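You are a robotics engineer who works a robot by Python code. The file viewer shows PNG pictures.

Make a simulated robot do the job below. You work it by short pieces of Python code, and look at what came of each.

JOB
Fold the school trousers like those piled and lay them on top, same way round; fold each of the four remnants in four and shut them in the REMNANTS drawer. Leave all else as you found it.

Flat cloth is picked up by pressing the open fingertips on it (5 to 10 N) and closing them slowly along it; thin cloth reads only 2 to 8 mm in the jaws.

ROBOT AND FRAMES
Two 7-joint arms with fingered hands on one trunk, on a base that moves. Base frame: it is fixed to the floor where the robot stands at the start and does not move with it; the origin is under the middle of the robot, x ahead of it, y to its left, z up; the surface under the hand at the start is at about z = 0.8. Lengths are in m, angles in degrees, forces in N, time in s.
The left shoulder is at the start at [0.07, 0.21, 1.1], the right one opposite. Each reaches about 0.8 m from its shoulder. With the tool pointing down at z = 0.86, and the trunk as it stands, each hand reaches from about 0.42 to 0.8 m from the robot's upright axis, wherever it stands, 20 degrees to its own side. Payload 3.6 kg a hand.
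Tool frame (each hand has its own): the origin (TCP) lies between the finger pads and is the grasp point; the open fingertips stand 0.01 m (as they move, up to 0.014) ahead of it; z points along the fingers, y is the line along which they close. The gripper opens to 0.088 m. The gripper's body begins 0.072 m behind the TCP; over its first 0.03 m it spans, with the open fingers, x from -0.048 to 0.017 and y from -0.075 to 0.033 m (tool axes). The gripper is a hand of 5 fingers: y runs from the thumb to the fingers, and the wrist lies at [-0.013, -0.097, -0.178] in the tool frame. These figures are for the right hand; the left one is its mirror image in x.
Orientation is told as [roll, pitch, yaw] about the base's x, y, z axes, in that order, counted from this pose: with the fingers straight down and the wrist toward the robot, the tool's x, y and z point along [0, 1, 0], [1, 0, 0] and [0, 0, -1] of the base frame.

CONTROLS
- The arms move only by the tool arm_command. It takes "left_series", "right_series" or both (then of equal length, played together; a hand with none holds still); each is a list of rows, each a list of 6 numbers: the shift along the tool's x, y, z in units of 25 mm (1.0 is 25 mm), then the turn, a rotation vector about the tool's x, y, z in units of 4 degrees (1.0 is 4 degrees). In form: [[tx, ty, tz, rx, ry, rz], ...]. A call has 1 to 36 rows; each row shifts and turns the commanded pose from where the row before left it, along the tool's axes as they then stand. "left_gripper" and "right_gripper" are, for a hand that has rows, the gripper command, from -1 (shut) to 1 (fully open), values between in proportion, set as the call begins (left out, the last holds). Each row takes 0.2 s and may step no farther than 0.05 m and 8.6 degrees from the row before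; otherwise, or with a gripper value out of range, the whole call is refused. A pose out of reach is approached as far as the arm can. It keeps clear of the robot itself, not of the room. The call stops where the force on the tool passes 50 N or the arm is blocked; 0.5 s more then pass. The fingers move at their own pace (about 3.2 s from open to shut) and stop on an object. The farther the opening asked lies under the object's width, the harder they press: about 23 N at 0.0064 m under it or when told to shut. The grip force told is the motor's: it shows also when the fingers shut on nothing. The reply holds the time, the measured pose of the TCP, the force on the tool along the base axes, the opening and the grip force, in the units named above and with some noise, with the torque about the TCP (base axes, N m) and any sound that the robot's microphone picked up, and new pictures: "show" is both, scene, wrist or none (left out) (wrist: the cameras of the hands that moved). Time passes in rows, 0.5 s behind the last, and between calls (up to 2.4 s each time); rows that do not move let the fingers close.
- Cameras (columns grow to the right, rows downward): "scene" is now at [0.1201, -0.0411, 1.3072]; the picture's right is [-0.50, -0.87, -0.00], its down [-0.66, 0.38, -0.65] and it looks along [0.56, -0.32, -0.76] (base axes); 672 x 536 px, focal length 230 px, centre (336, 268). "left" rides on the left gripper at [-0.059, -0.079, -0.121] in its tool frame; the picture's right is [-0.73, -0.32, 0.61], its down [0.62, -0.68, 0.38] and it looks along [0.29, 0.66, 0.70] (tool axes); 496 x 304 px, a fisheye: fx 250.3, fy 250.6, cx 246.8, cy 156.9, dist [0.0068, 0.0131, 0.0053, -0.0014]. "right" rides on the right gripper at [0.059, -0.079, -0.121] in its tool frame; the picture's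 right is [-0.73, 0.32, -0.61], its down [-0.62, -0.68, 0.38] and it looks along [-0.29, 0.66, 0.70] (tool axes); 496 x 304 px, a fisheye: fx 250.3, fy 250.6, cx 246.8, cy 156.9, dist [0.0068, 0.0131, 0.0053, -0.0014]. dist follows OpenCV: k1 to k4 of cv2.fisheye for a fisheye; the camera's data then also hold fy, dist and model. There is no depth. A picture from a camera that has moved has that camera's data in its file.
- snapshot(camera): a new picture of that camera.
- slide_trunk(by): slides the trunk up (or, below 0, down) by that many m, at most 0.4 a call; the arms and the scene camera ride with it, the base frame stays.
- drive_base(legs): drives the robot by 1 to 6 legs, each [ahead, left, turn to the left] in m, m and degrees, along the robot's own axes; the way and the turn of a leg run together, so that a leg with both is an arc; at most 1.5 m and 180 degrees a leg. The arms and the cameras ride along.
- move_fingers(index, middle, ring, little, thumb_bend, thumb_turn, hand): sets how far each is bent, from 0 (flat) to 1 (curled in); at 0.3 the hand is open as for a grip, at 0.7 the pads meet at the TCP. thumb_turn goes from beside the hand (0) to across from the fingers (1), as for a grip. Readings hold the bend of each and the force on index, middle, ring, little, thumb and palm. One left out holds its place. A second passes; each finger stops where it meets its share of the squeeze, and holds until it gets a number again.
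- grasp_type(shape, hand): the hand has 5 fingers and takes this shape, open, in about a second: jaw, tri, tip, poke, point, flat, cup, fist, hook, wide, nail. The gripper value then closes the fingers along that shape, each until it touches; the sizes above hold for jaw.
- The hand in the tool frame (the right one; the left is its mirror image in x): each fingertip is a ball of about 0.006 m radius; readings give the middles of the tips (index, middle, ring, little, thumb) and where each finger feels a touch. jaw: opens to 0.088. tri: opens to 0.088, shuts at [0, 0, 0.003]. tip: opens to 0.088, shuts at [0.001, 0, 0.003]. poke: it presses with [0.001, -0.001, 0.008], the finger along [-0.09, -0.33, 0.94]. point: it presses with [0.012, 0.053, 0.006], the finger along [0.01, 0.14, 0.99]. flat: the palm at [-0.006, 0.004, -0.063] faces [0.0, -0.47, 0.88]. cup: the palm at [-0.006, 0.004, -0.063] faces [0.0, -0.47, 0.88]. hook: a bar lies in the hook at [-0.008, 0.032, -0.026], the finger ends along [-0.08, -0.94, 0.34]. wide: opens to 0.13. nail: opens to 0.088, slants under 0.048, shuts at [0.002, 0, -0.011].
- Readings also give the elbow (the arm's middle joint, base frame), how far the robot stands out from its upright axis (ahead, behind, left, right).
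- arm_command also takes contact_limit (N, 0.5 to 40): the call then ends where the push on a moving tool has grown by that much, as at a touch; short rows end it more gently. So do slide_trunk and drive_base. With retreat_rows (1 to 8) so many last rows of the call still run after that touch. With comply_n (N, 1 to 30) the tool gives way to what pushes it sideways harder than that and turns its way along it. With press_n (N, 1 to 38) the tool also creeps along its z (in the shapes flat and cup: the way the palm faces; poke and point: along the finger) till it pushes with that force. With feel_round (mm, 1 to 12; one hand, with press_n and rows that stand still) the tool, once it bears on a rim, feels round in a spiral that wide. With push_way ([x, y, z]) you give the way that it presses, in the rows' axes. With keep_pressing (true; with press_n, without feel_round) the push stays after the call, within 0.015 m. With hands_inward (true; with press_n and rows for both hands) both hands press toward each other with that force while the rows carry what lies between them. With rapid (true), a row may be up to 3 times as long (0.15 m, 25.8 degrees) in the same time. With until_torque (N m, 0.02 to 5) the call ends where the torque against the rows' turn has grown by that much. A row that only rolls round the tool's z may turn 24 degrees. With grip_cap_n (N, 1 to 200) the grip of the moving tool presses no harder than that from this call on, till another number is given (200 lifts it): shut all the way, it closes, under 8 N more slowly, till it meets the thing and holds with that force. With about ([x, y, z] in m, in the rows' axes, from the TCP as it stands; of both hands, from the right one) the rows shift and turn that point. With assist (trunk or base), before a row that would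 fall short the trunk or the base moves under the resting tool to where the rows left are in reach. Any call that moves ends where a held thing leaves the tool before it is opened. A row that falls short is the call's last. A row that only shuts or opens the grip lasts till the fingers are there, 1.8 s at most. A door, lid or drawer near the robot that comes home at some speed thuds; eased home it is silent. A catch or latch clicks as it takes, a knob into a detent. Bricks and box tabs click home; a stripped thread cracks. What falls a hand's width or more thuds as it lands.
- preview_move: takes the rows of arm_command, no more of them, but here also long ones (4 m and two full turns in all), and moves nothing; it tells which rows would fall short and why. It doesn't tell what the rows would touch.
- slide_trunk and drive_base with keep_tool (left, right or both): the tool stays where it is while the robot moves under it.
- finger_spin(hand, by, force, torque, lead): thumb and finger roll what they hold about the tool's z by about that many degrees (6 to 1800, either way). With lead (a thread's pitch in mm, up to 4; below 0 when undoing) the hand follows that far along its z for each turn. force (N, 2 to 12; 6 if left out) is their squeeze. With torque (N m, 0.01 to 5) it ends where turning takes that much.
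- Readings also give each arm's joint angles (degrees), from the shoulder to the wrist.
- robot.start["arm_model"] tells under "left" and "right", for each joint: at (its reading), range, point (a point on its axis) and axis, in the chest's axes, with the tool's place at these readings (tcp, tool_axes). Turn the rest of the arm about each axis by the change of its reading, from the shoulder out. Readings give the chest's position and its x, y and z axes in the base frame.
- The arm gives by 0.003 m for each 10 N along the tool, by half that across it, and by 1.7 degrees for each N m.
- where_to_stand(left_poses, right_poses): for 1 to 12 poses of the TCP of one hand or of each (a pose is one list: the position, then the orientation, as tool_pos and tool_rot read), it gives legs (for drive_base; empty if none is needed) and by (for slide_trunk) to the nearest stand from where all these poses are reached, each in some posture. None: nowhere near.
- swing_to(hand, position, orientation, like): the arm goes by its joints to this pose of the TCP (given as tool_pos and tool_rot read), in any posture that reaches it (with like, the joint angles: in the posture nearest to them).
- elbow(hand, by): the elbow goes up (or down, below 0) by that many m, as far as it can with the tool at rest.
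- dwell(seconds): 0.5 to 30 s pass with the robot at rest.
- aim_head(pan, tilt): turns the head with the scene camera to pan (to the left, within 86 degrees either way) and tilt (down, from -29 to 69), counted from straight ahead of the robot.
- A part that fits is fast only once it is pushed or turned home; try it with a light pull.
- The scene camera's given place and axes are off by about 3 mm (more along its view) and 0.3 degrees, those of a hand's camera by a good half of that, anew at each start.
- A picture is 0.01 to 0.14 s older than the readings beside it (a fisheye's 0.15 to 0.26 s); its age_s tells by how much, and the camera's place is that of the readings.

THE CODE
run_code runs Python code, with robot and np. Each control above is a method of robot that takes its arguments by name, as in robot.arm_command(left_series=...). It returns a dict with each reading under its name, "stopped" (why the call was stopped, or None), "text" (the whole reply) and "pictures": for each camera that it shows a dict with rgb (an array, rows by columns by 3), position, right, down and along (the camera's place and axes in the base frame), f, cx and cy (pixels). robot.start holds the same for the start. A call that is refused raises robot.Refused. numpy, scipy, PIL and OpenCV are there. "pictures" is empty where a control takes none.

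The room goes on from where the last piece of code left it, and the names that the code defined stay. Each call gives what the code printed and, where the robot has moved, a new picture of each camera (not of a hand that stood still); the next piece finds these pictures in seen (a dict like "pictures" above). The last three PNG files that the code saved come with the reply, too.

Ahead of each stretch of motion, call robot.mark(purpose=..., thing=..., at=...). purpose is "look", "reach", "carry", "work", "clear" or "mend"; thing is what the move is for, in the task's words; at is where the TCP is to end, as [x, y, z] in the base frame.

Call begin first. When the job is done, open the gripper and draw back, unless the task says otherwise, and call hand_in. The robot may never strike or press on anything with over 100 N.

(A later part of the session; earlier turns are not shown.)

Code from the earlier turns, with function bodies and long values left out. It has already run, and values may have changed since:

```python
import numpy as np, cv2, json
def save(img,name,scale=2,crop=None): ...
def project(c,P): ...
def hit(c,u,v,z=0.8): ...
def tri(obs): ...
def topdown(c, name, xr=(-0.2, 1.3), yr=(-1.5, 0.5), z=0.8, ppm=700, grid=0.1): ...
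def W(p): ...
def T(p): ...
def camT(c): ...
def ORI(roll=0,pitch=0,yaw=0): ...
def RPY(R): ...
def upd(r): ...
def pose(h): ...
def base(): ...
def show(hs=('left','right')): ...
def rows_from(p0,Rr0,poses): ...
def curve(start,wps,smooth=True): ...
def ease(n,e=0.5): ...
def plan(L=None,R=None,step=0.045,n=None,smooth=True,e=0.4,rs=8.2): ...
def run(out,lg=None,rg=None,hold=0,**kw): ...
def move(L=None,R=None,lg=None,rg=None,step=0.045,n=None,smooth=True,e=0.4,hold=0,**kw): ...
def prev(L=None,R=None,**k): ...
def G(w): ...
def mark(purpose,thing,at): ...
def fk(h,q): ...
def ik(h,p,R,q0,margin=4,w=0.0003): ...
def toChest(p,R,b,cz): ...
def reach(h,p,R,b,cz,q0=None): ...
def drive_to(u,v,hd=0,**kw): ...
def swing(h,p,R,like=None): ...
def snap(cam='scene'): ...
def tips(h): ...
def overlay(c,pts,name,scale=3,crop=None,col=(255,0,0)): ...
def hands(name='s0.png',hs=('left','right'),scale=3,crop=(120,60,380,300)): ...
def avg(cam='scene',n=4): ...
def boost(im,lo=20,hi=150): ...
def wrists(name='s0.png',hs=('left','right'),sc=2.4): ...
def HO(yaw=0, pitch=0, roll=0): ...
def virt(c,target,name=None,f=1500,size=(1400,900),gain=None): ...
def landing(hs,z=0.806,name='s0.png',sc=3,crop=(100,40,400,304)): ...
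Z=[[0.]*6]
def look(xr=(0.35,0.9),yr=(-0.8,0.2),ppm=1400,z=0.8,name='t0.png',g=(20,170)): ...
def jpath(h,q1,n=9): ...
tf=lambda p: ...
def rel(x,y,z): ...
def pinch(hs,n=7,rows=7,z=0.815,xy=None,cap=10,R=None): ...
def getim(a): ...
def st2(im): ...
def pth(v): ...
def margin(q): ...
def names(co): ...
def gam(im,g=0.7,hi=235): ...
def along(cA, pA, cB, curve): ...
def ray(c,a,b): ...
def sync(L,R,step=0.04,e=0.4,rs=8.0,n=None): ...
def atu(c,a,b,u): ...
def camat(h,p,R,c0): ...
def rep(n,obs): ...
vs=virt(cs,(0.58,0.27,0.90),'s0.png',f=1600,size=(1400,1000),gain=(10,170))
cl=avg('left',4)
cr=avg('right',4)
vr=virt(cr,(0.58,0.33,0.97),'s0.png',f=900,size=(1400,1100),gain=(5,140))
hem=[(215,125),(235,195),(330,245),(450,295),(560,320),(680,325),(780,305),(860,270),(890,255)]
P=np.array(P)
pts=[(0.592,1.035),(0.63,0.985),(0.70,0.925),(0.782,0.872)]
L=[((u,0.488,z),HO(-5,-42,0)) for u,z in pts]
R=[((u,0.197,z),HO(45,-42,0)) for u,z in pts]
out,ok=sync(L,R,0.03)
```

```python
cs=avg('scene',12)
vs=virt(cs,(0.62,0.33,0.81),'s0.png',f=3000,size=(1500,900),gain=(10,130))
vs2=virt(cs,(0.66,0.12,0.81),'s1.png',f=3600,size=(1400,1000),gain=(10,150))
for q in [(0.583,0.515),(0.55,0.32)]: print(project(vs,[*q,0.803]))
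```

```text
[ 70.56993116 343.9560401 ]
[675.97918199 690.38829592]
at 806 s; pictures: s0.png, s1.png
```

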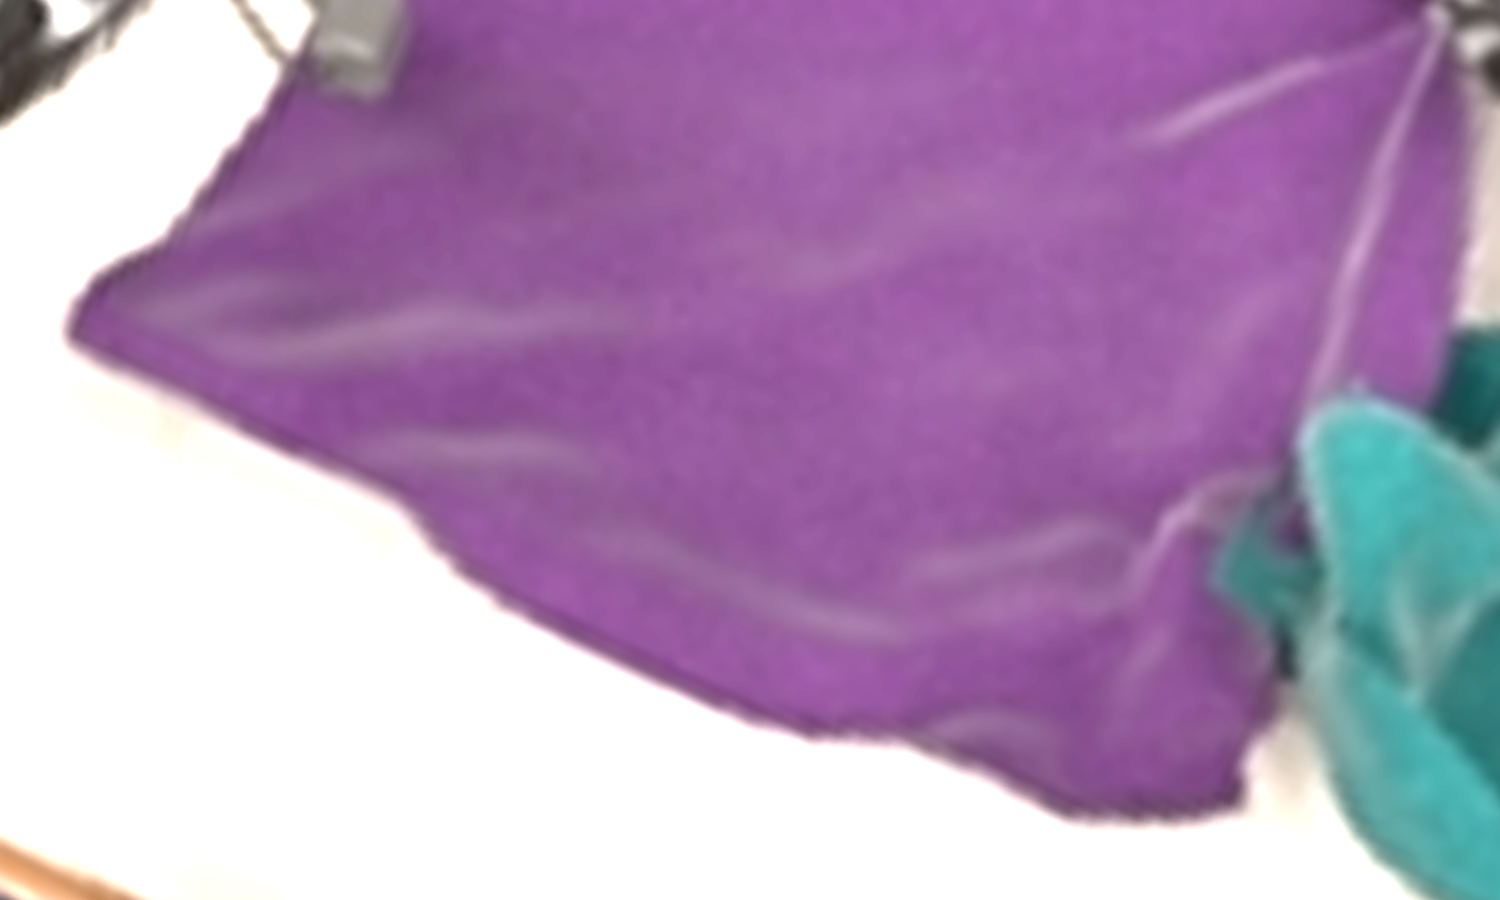

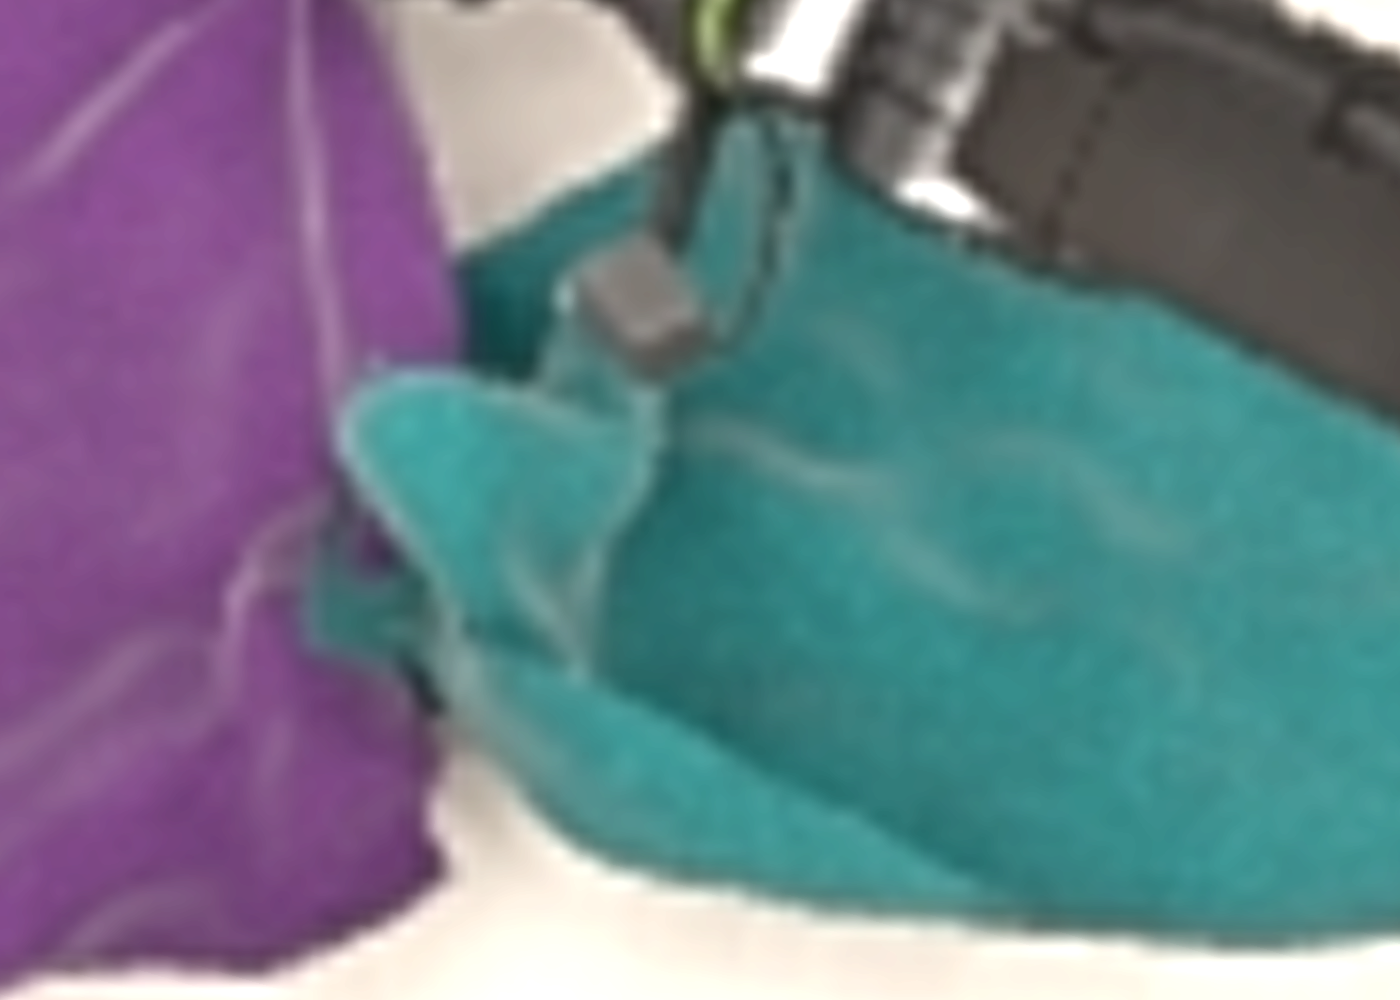

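```python
mark('work','purple remnant',(0.845,0.488,0.871))
b=base(); drive_to(b[0]+0.062,b[1],0)
show()
cs=look(xr=(0.45,0.95),yr=(-0.2,0.6),ppm=1700,z=0.803,name='s0.png',g=(10,160))
cs=avg('scene',8)
vs=virt(cs,(0.67,0.33,0.81),'s1.png',f=3000,size=(1500,900),gain=(10,130))
```

```text
t 807.8 stopped None base [0.153 0.163 0.049] chest z 1.2618
  left [0.8456 0.4869 0.8719] [ -0.  -42.   -5.1] F [-1.3 -1.9  0.9] open 0.0 grip 11.7 ff [0.0, 0.0, 0.0, 0.1, 0.0, 0.0] q [29.0, 29.5, -27.3, 55.0, 3.6, 4.2, 34.5]
  right [0.8466 0.1963 0.871 ] [ -0.1 -42.1  44.8] F [-0.4  0.8 -0.5] open 0.0 grip 10.2 ff [0.0, 0.0, 0.0, 0.1, 0.1, 0.1] q [58.3, -0.8, -98.1, 18.6, 38.0, 29.5, 39.5]
at 810 s; pictures: scene, right, left, s0.png, s1.png
```

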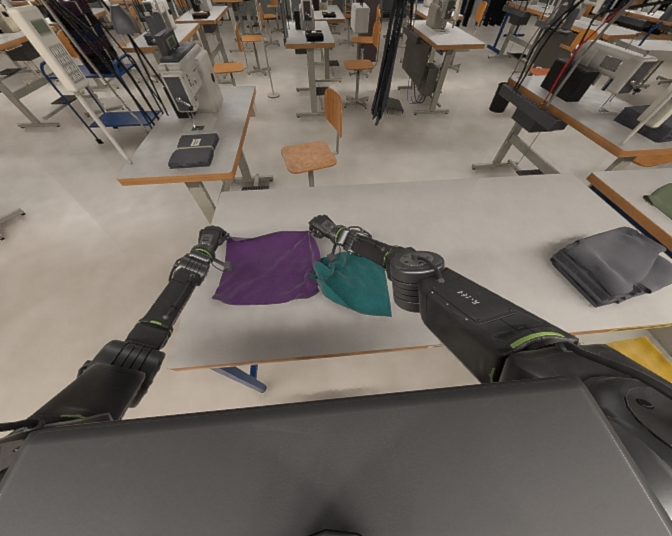

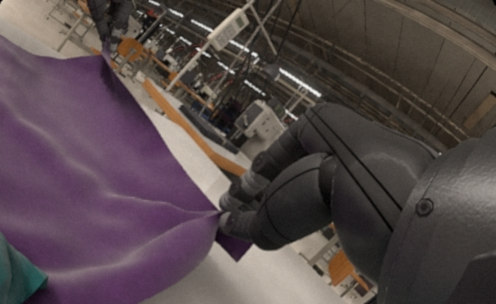

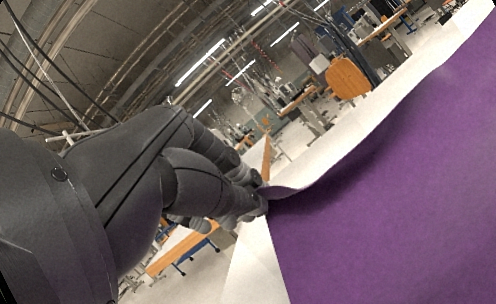

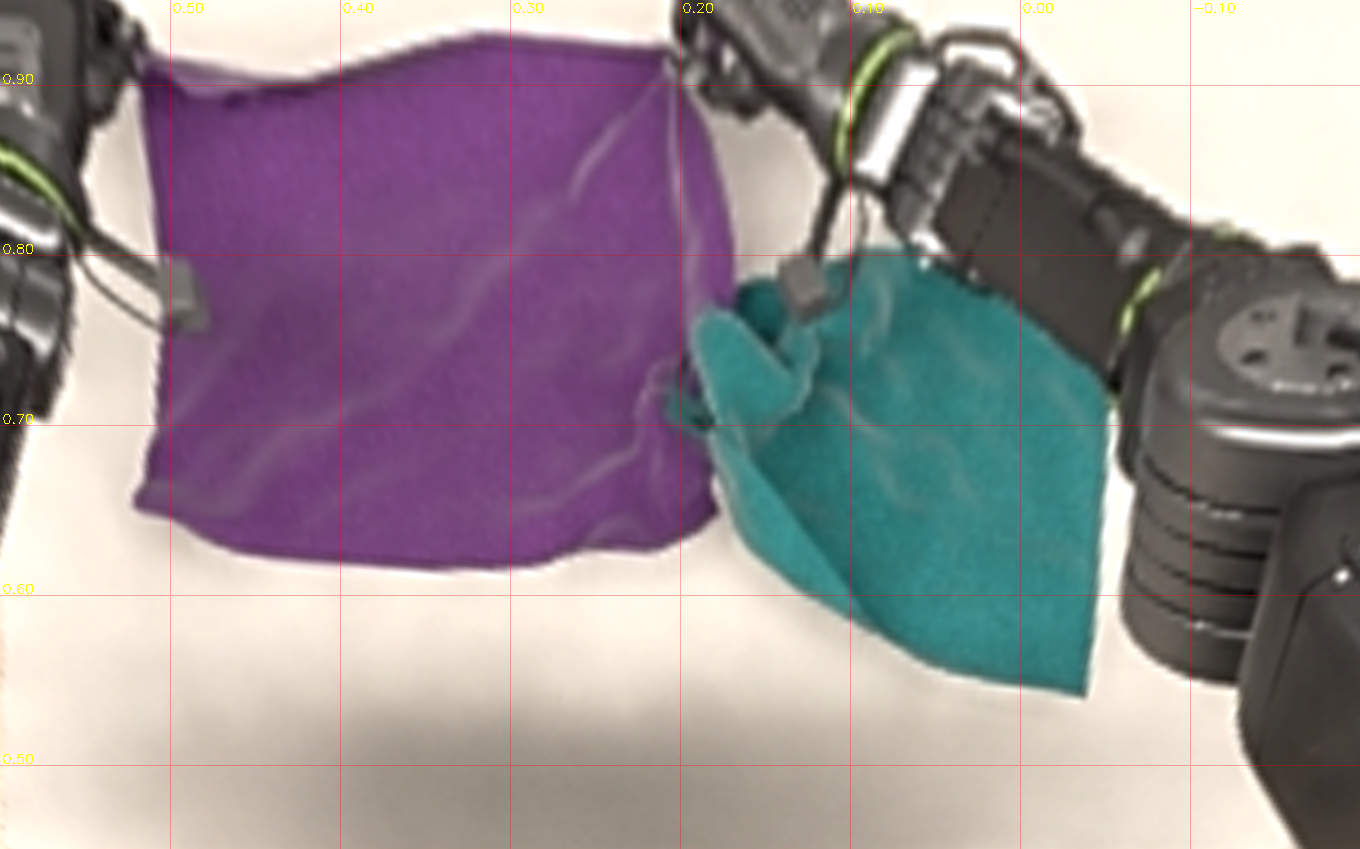

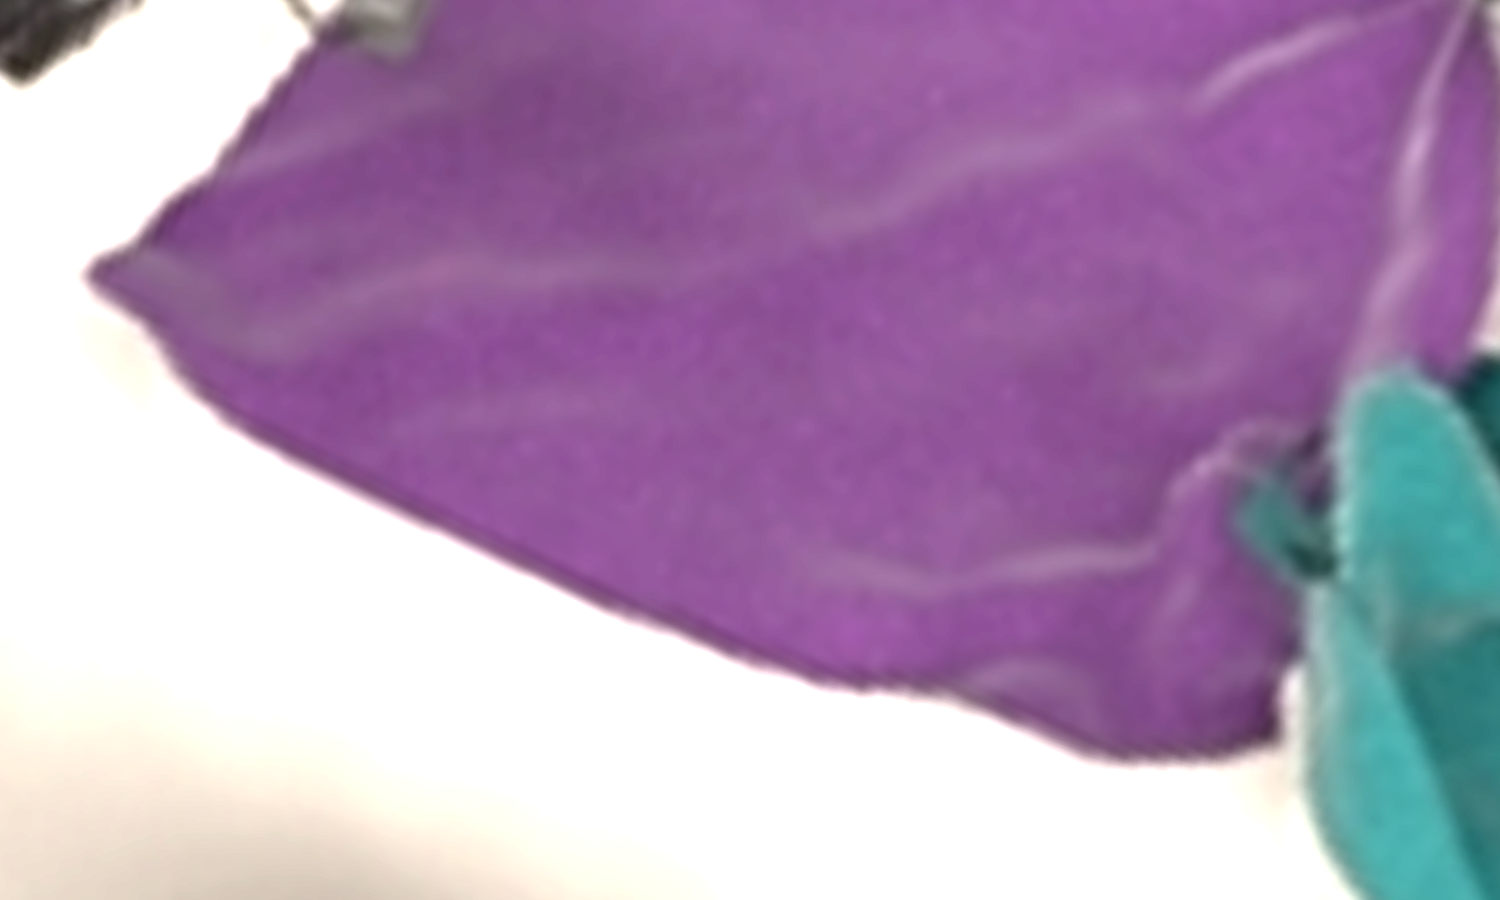

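```python
pts=[(0.80,0.905,-40),(0.745,0.916,-36),(0.68,0.888,-32),(0.637,0.84,-30)]
L=[((u,0.489,z),HO(-5,p,0)) for u,z,p in pts]
R=[((u+0.006,0.198,z),HO(45,p,0)) for u,z,p in pts]
out,ok=sync(L,R,0.03)
if ok:
    mark('work','purple remnant',L[-1][0])
    run(out)
show()
cs=look(xr=(0.45,0.95),yr=(-0.2,0.6),ppm=1700,z=0.81,name='s0.png',g=(10,160))
wrists('s1.png')
```

```text
11 rows; dist [0.291 0.291 0.291 0.291 0.291 0.291 0.291 0.291 0.291 0.291 0.291] every row is in reach
t 815.6 stopped None base [0.153 0.163 0.049] chest z 1.2619
  left [0.6364 0.4892 0.8405] [ -0.1 -29.9  -5. ] F [-0.5 -0.8  1.1] open 0.0 grip 10.6 ff [0.1, 0.0, 0.0, 0.1, 0.0, 0.2] q [-15.1, 41.0, -8.6, 101.5, 0.5, -14.4, 39.1]
  right [0.6407 0.1974 0.8409] [ -0.  -30.1  44.9] F [-0.1  1.2 -0.1] open 0.0 grip 9.9 ff [0.0, 0.0, 0.0, 0.0, 0.0, 0.2] q [17.4, 22.1, -52.3, 93.2, 16.2, -20.2, 11.9]
at 817 s; pictures: scene, right, left, s0.png, s1.png
```

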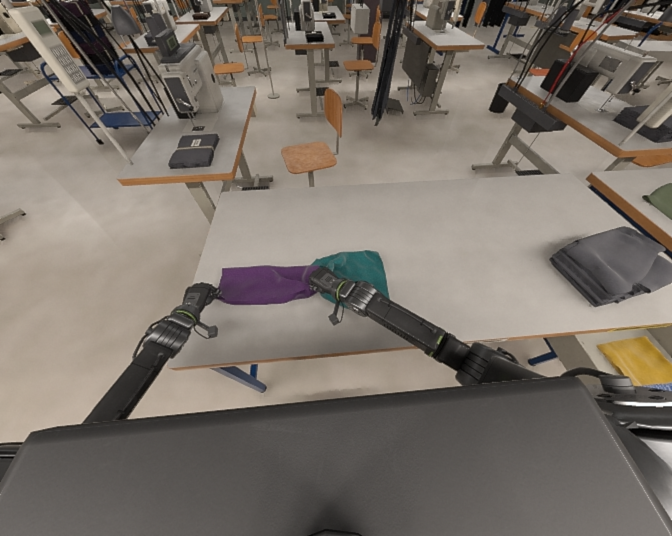

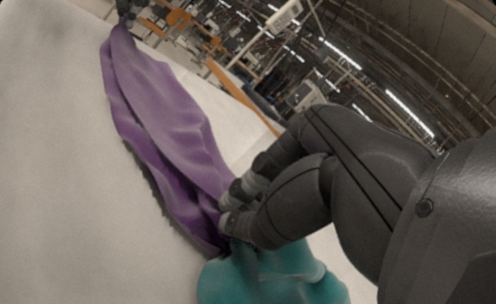

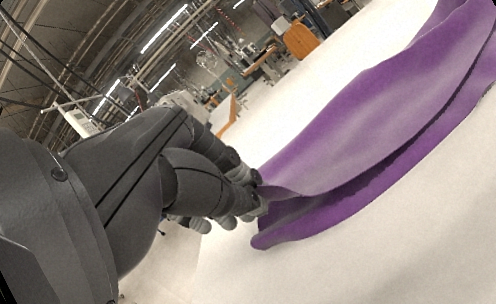

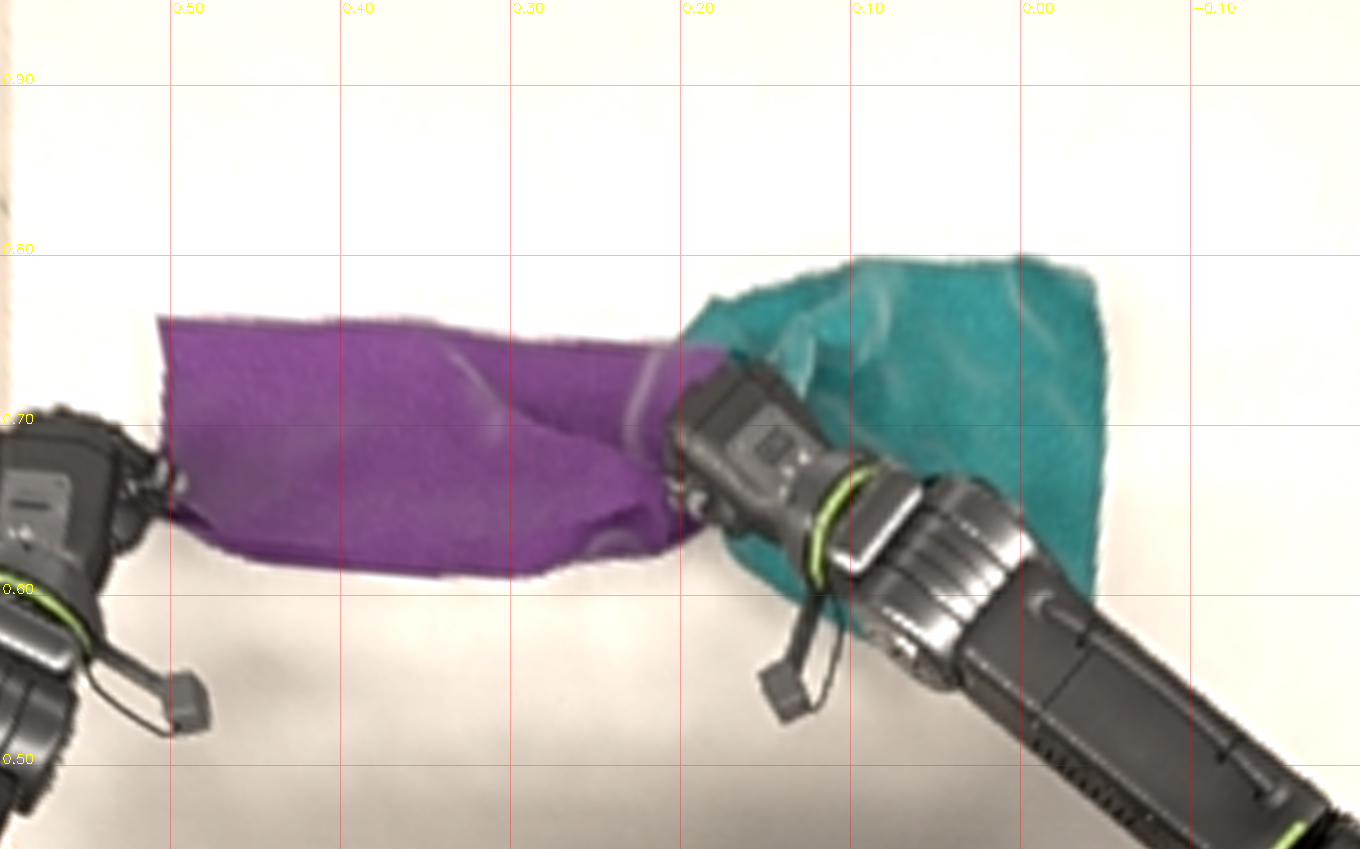

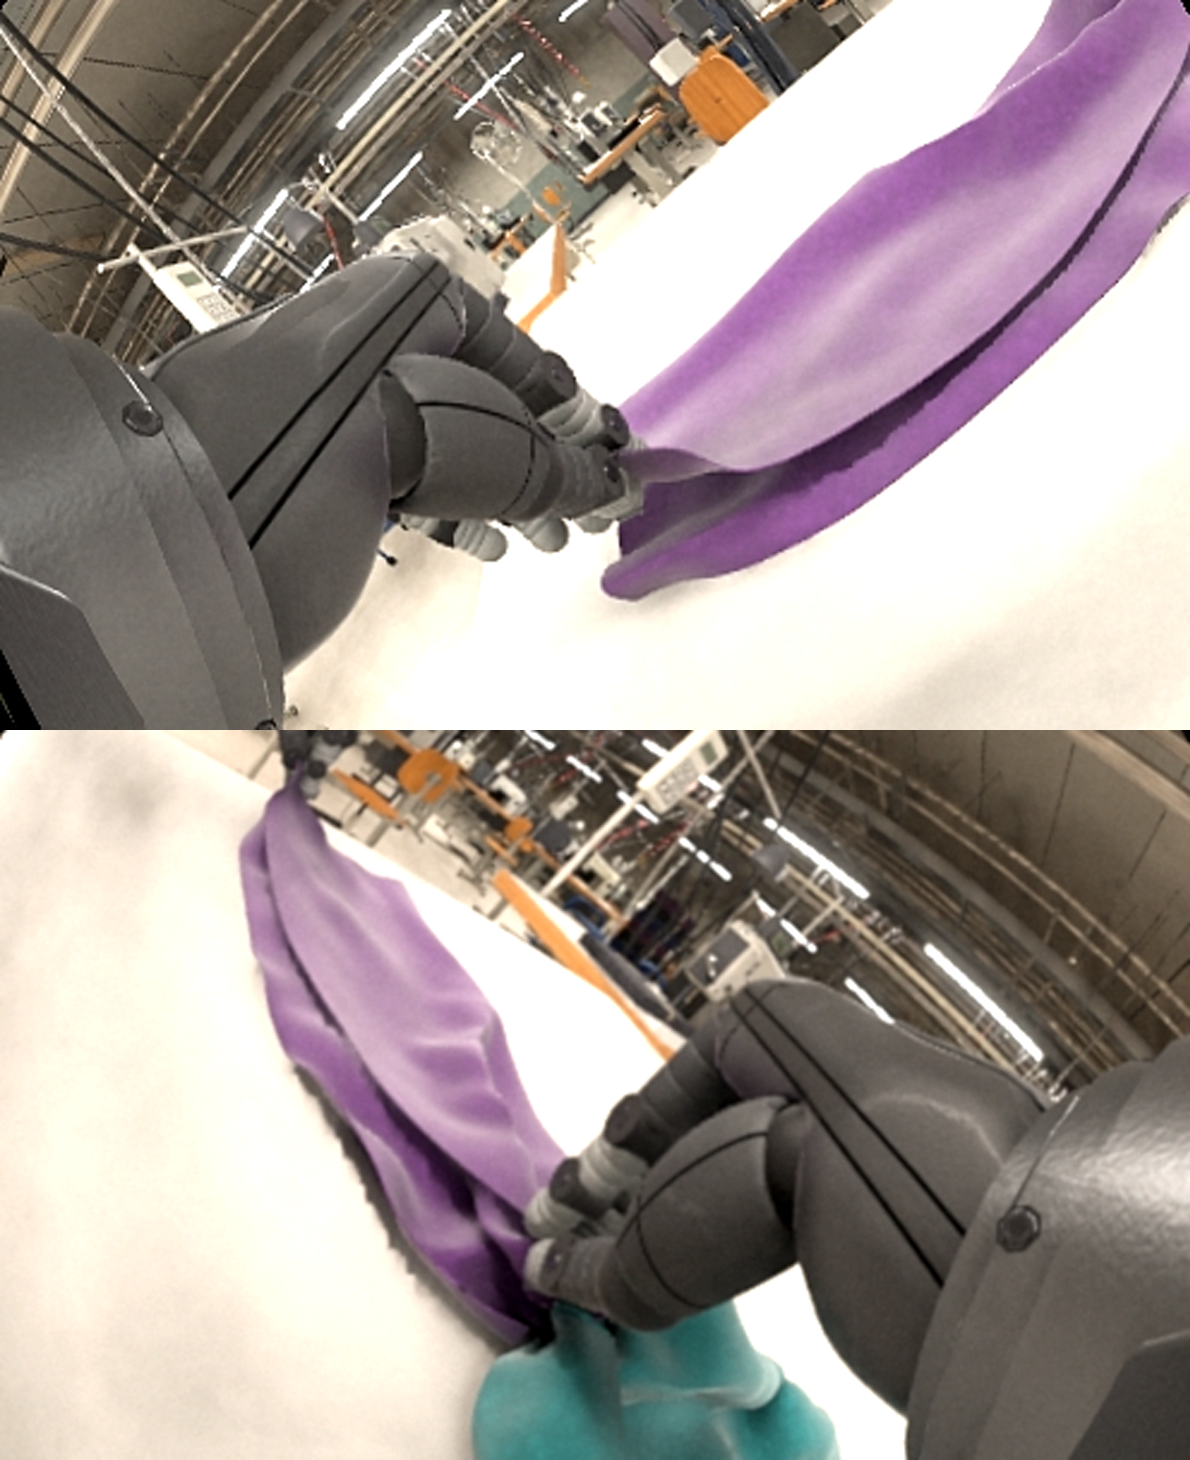

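```python
out,ok=sync([((0.631,0.491,0.83),HO(-5,-30,0))],[((0.634,0.194,0.834),HO(45,-28,0))],0.015)
run(out)
mark('clear','purple remnant',(0.57,0.50,0.89))
L=[((0.62,0.493,0.832),HO(-5,-30,0)),((0.59,0.498,0.85),HO(-5,-28,0)),((0.575,0.50,0.90),HO(-5,-22,0))]
R=[((0.624,0.186,0.838),HO(45,-28,0)),((0.60,0.165,0.862),HO(45,-26,0)),((0.59,0.13,0.92),HO(45,-20,0))]
upd(robot.arm_command(left_series=Z*2,right_series=Z*2,left_gripper=G(0.034),right_gripper=G(0.034)))
out,ok=sync(L,R,0.02)
if ok: run(out)
show()
cs=look(xr=(0.45,0.95),yr=(-0.2,0.6),ppm=1700,z=0.81,name='s0.png',g=(10,160))
wrists('s1.png')
```

```text
2 rows; dist [0.294 0.297] every row is in reach
8 rows; dist [0.305 0.316 0.327 0.338 0.348 0.357 0.365 0.371] every row is in reach
t 824.9 stopped None base [0.153 0.163 0.049] chest z 1.2622
  left [0.5751 0.4999 0.8998] [  0.2 -22.5  -5. ] F [-0.9 -0.8  0.4] open 0.0328 grip 0.0 ff [0.0, 0.1, 0.0, 0.1, 0.0, 0.1] q [-32.6, 54.8, 2.8, 121.6, 7.6, -27.3, 45.6]
  right [0.5897 0.1302 0.9205] [ -0.2 -19.9  45. ] F [ 0.3  0.7 -1. ] open 0.0319 grip 0.1 ff [0.0, 0.1, 0.0, 0.0, 0.0, 0.1] q [17.0, 37.3, -48.0, 121.1, 24.1, -45.5, 16.1]
at 825 s; pictures: scene, right, left, s0.png, s1.png
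```

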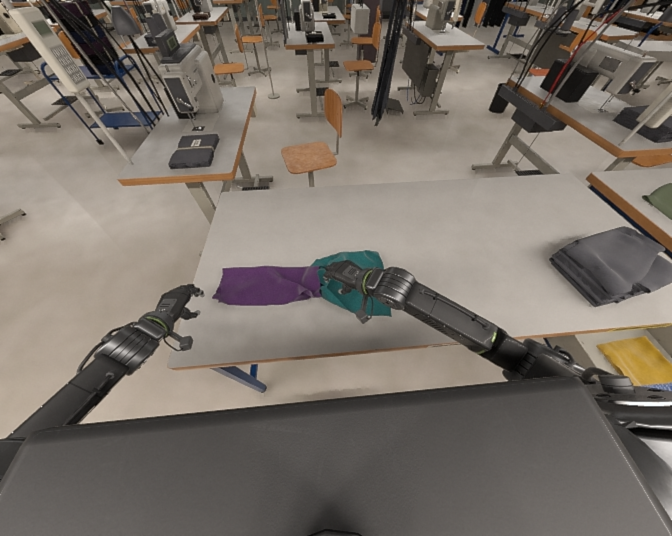

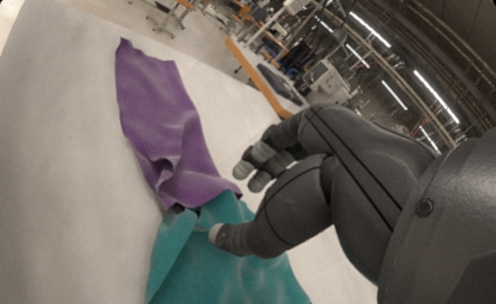

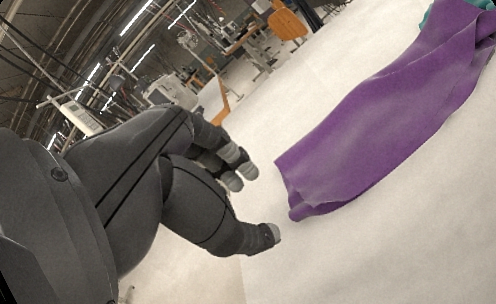

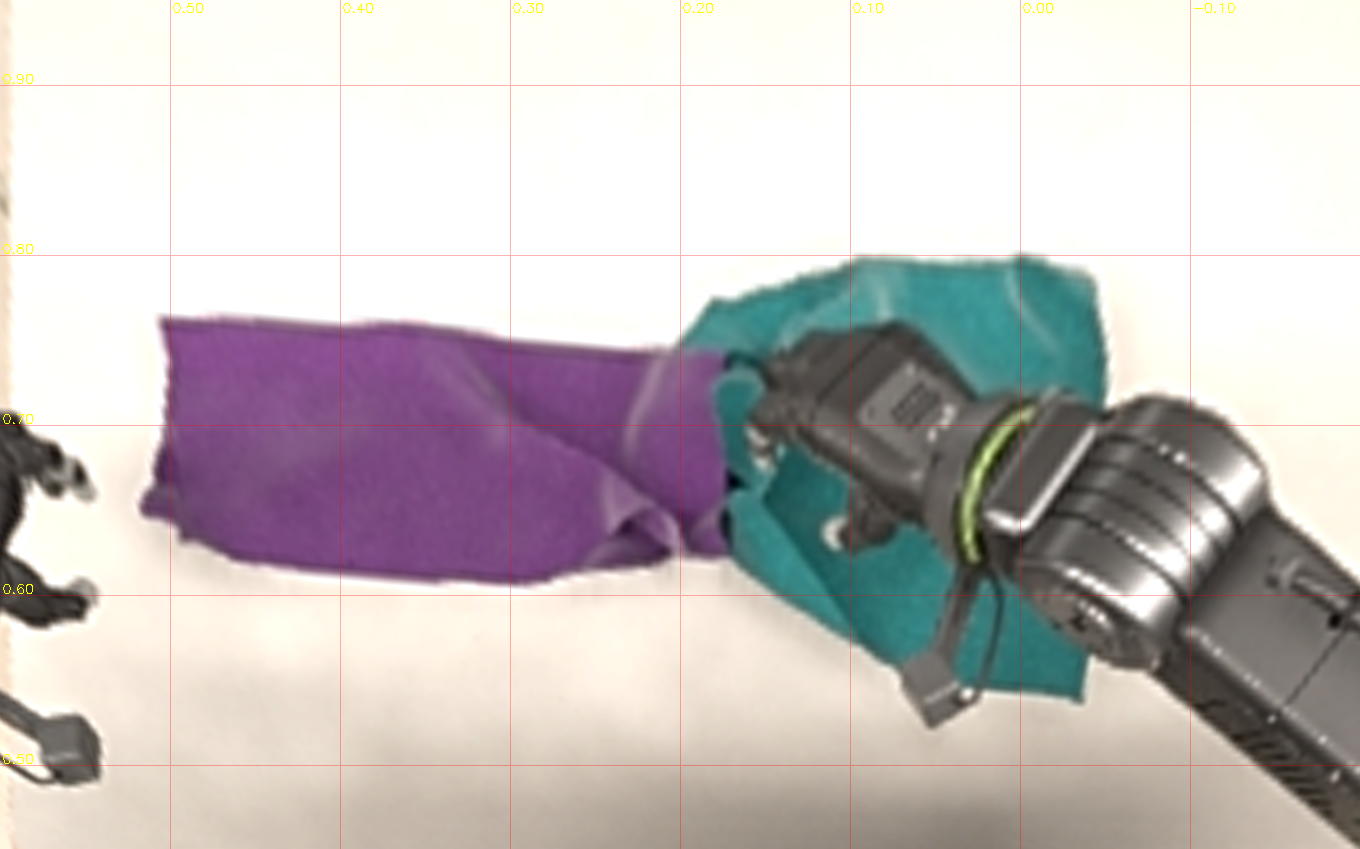

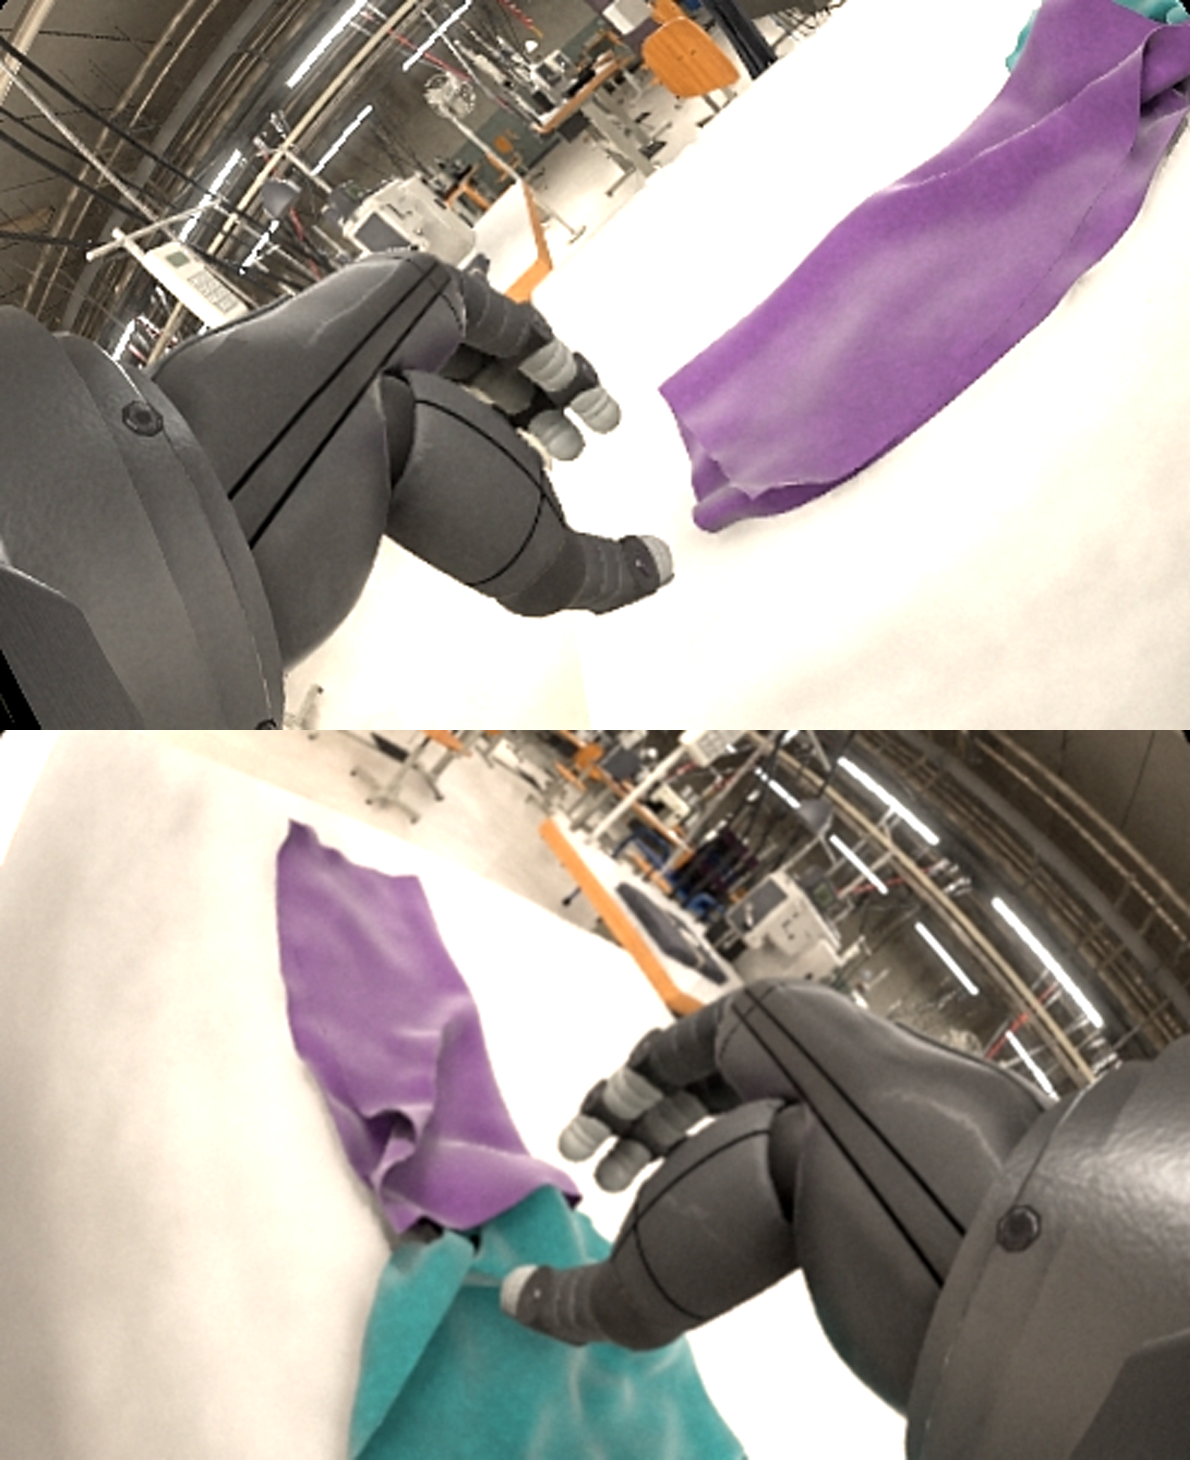

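```python
cs=avg('scene',10); cr=avg('right',8)
vs2=virt(cs,(0.70,0.12,0.81),'s0.png',f=3600,size=(1500,1100),gain=(10,150))
vr=virt(cr,(0.67,0.19,0.82),'s1.png',f=1500,size=(1400,1000),gain=(5,140))
print(cr['position'])
```

```text
[0.46687388 0.0910257  1.007     ]
at 825 s; pictures: s0.png, s1.png
```

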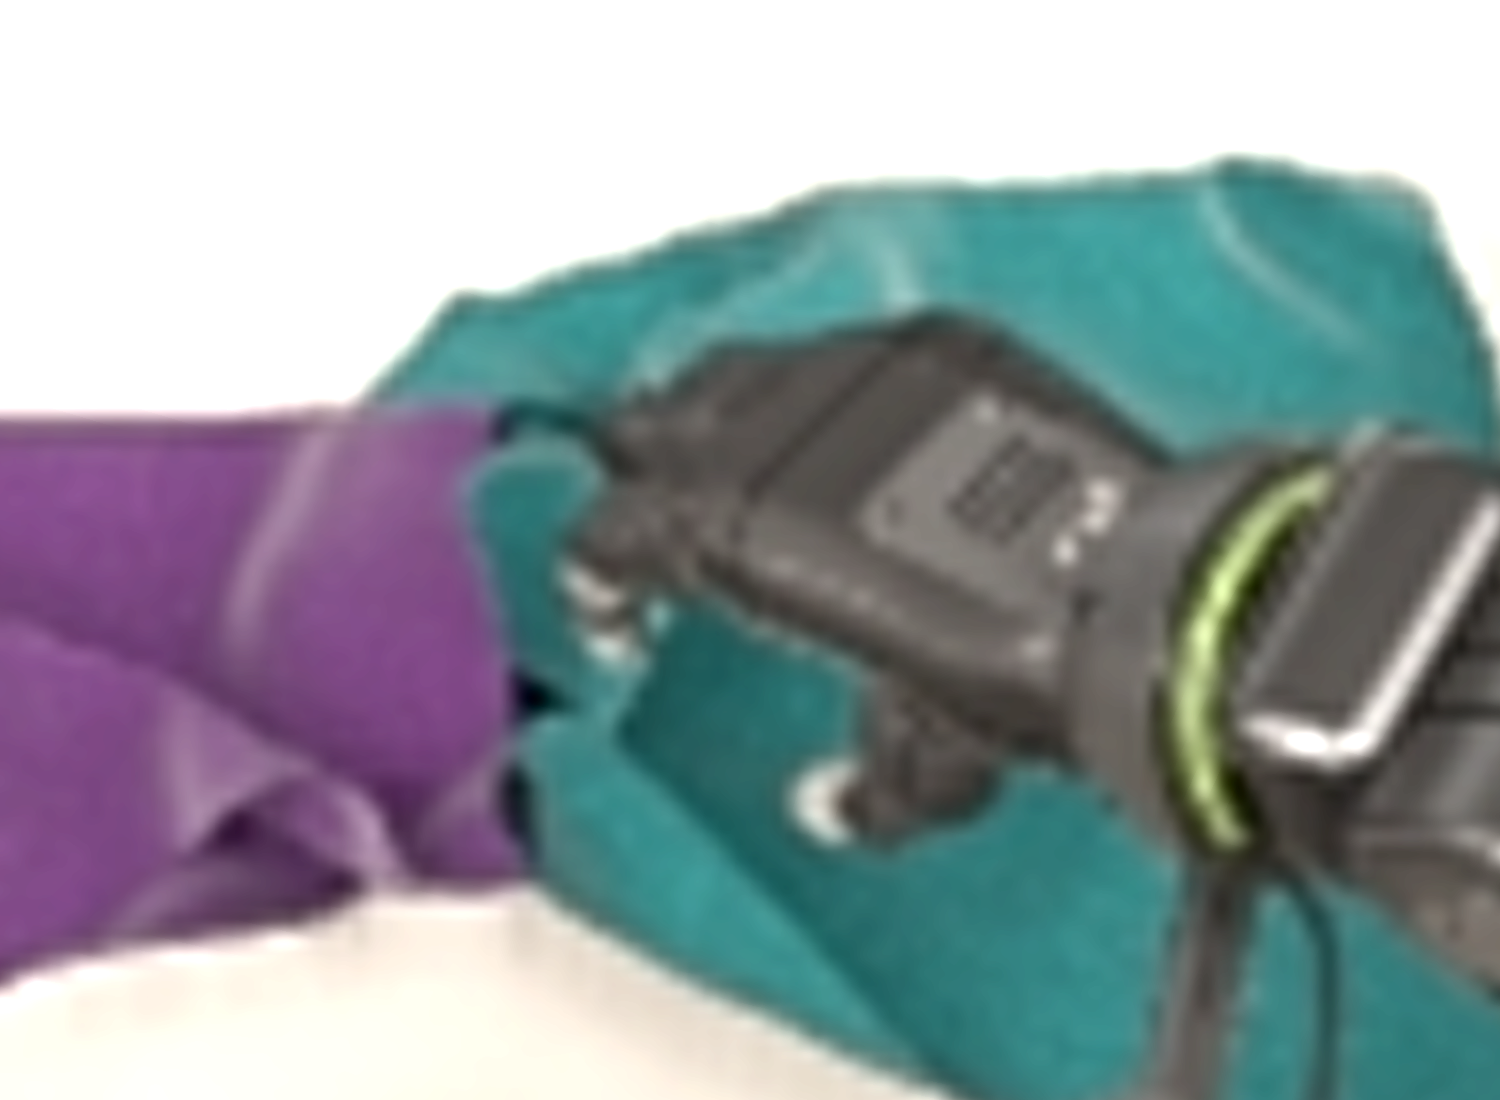

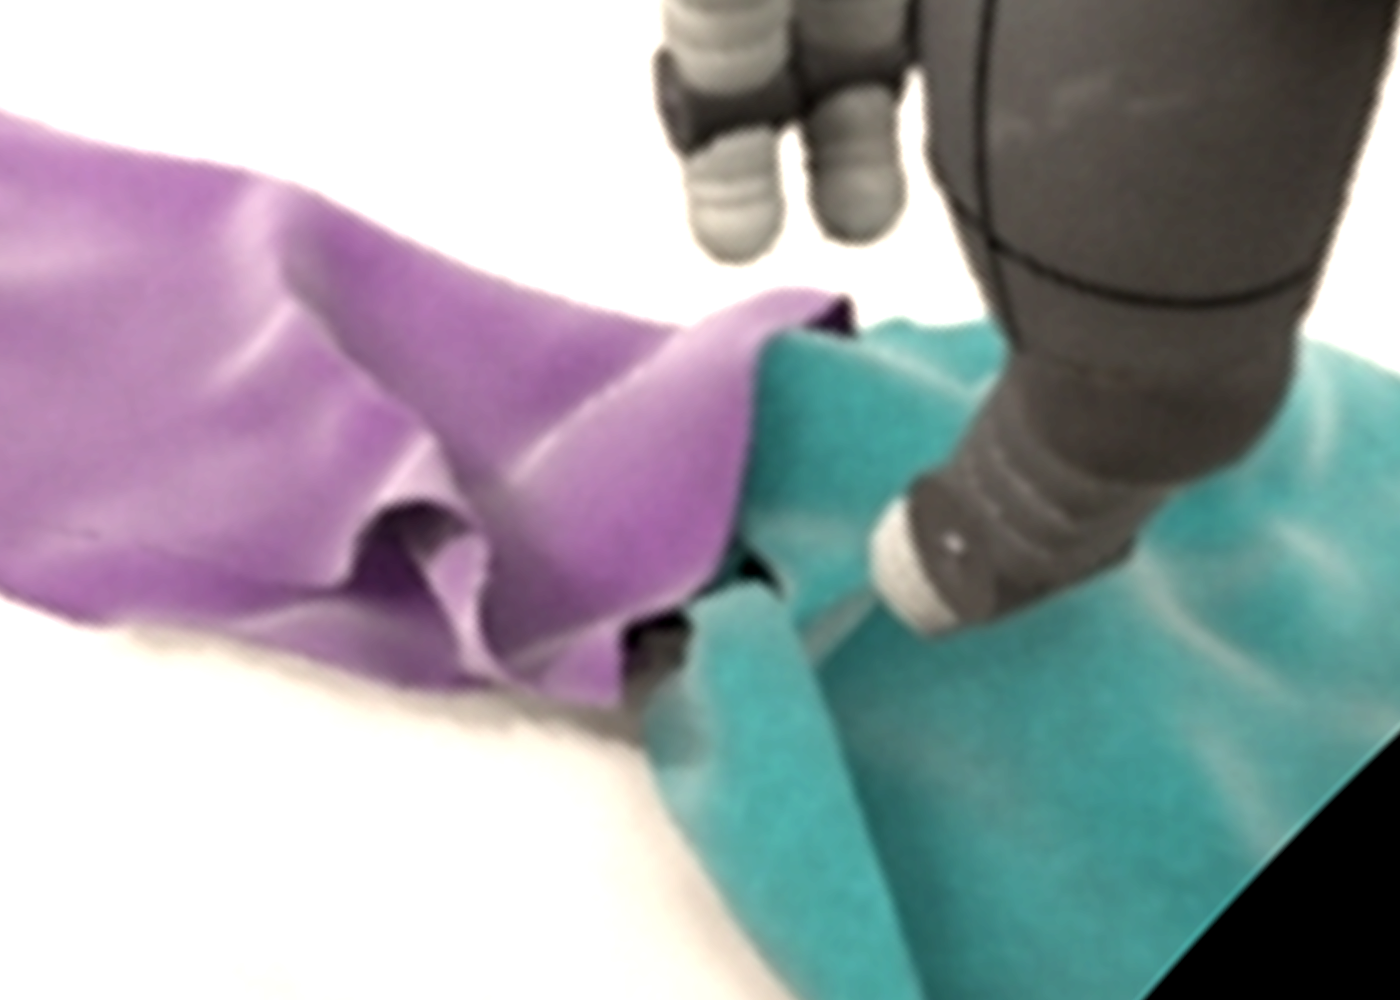

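```python
mark('reach','teal remnant',(0.752,-0.012,0.811))
drive_to(0.21,0.04,0)
R=[((0.71,-0.005,0.91),HO(18,-10,0)),((0.75,-0.012,0.87),HO(0,-2,0))]
r=prev(R=R,step=0.04)
if 'every row' in r['text']: move(R=R,step=0.04,rg=G(0.044))
show()
cs=look(xr=(0.45,0.95),yr=(-0.2,0.6),ppm=1700,z=0.805,name='s0.png',g=(10,160))
landing(['right'],z=0.806,sc=4,crop=(100,60,420,304),name='s1.png')
```

```text
8 rows: every row is in reach
right fingertips at the last pose, as now bent (base frame): [[0.72, -0.282, 0.868], [0.715, -0.296, 0.867], [0.711, -0.309, 0.871], [0.707, -0.321, 0.881], [0.675, -0.27, 0.866]]
t 829.0 stopped None base [ 0.207  0.041 -0.051] chest z 1.2628
  left [0.6321 0.3787 0.9001] [  0.3 -22.1  -5. ] F [-0.4 -1.1  0.8] open 0.0328 grip 0.1 ff [0.0, 0.1, 0.0, 0.0, 0.0, 0.0] q [-32.7, 55.1, 2.8, 121.8, 7.7, -27.6, 45.6]
  right [ 0.75   -0.0123  0.8702] [ 0.2 -2.  -0.1] F [-0.4  0.2 -0.6] open 0.0418 grip 0.1 ff [0.1, 0.0, 0.0, 0.0, 0.0, 0.1] q [25.2, 12.0, -42.0, 94.1, -0.5, -75.7, 43.8]
at 829 s; pictures: scene, right, left, s0.png, s1.png
```

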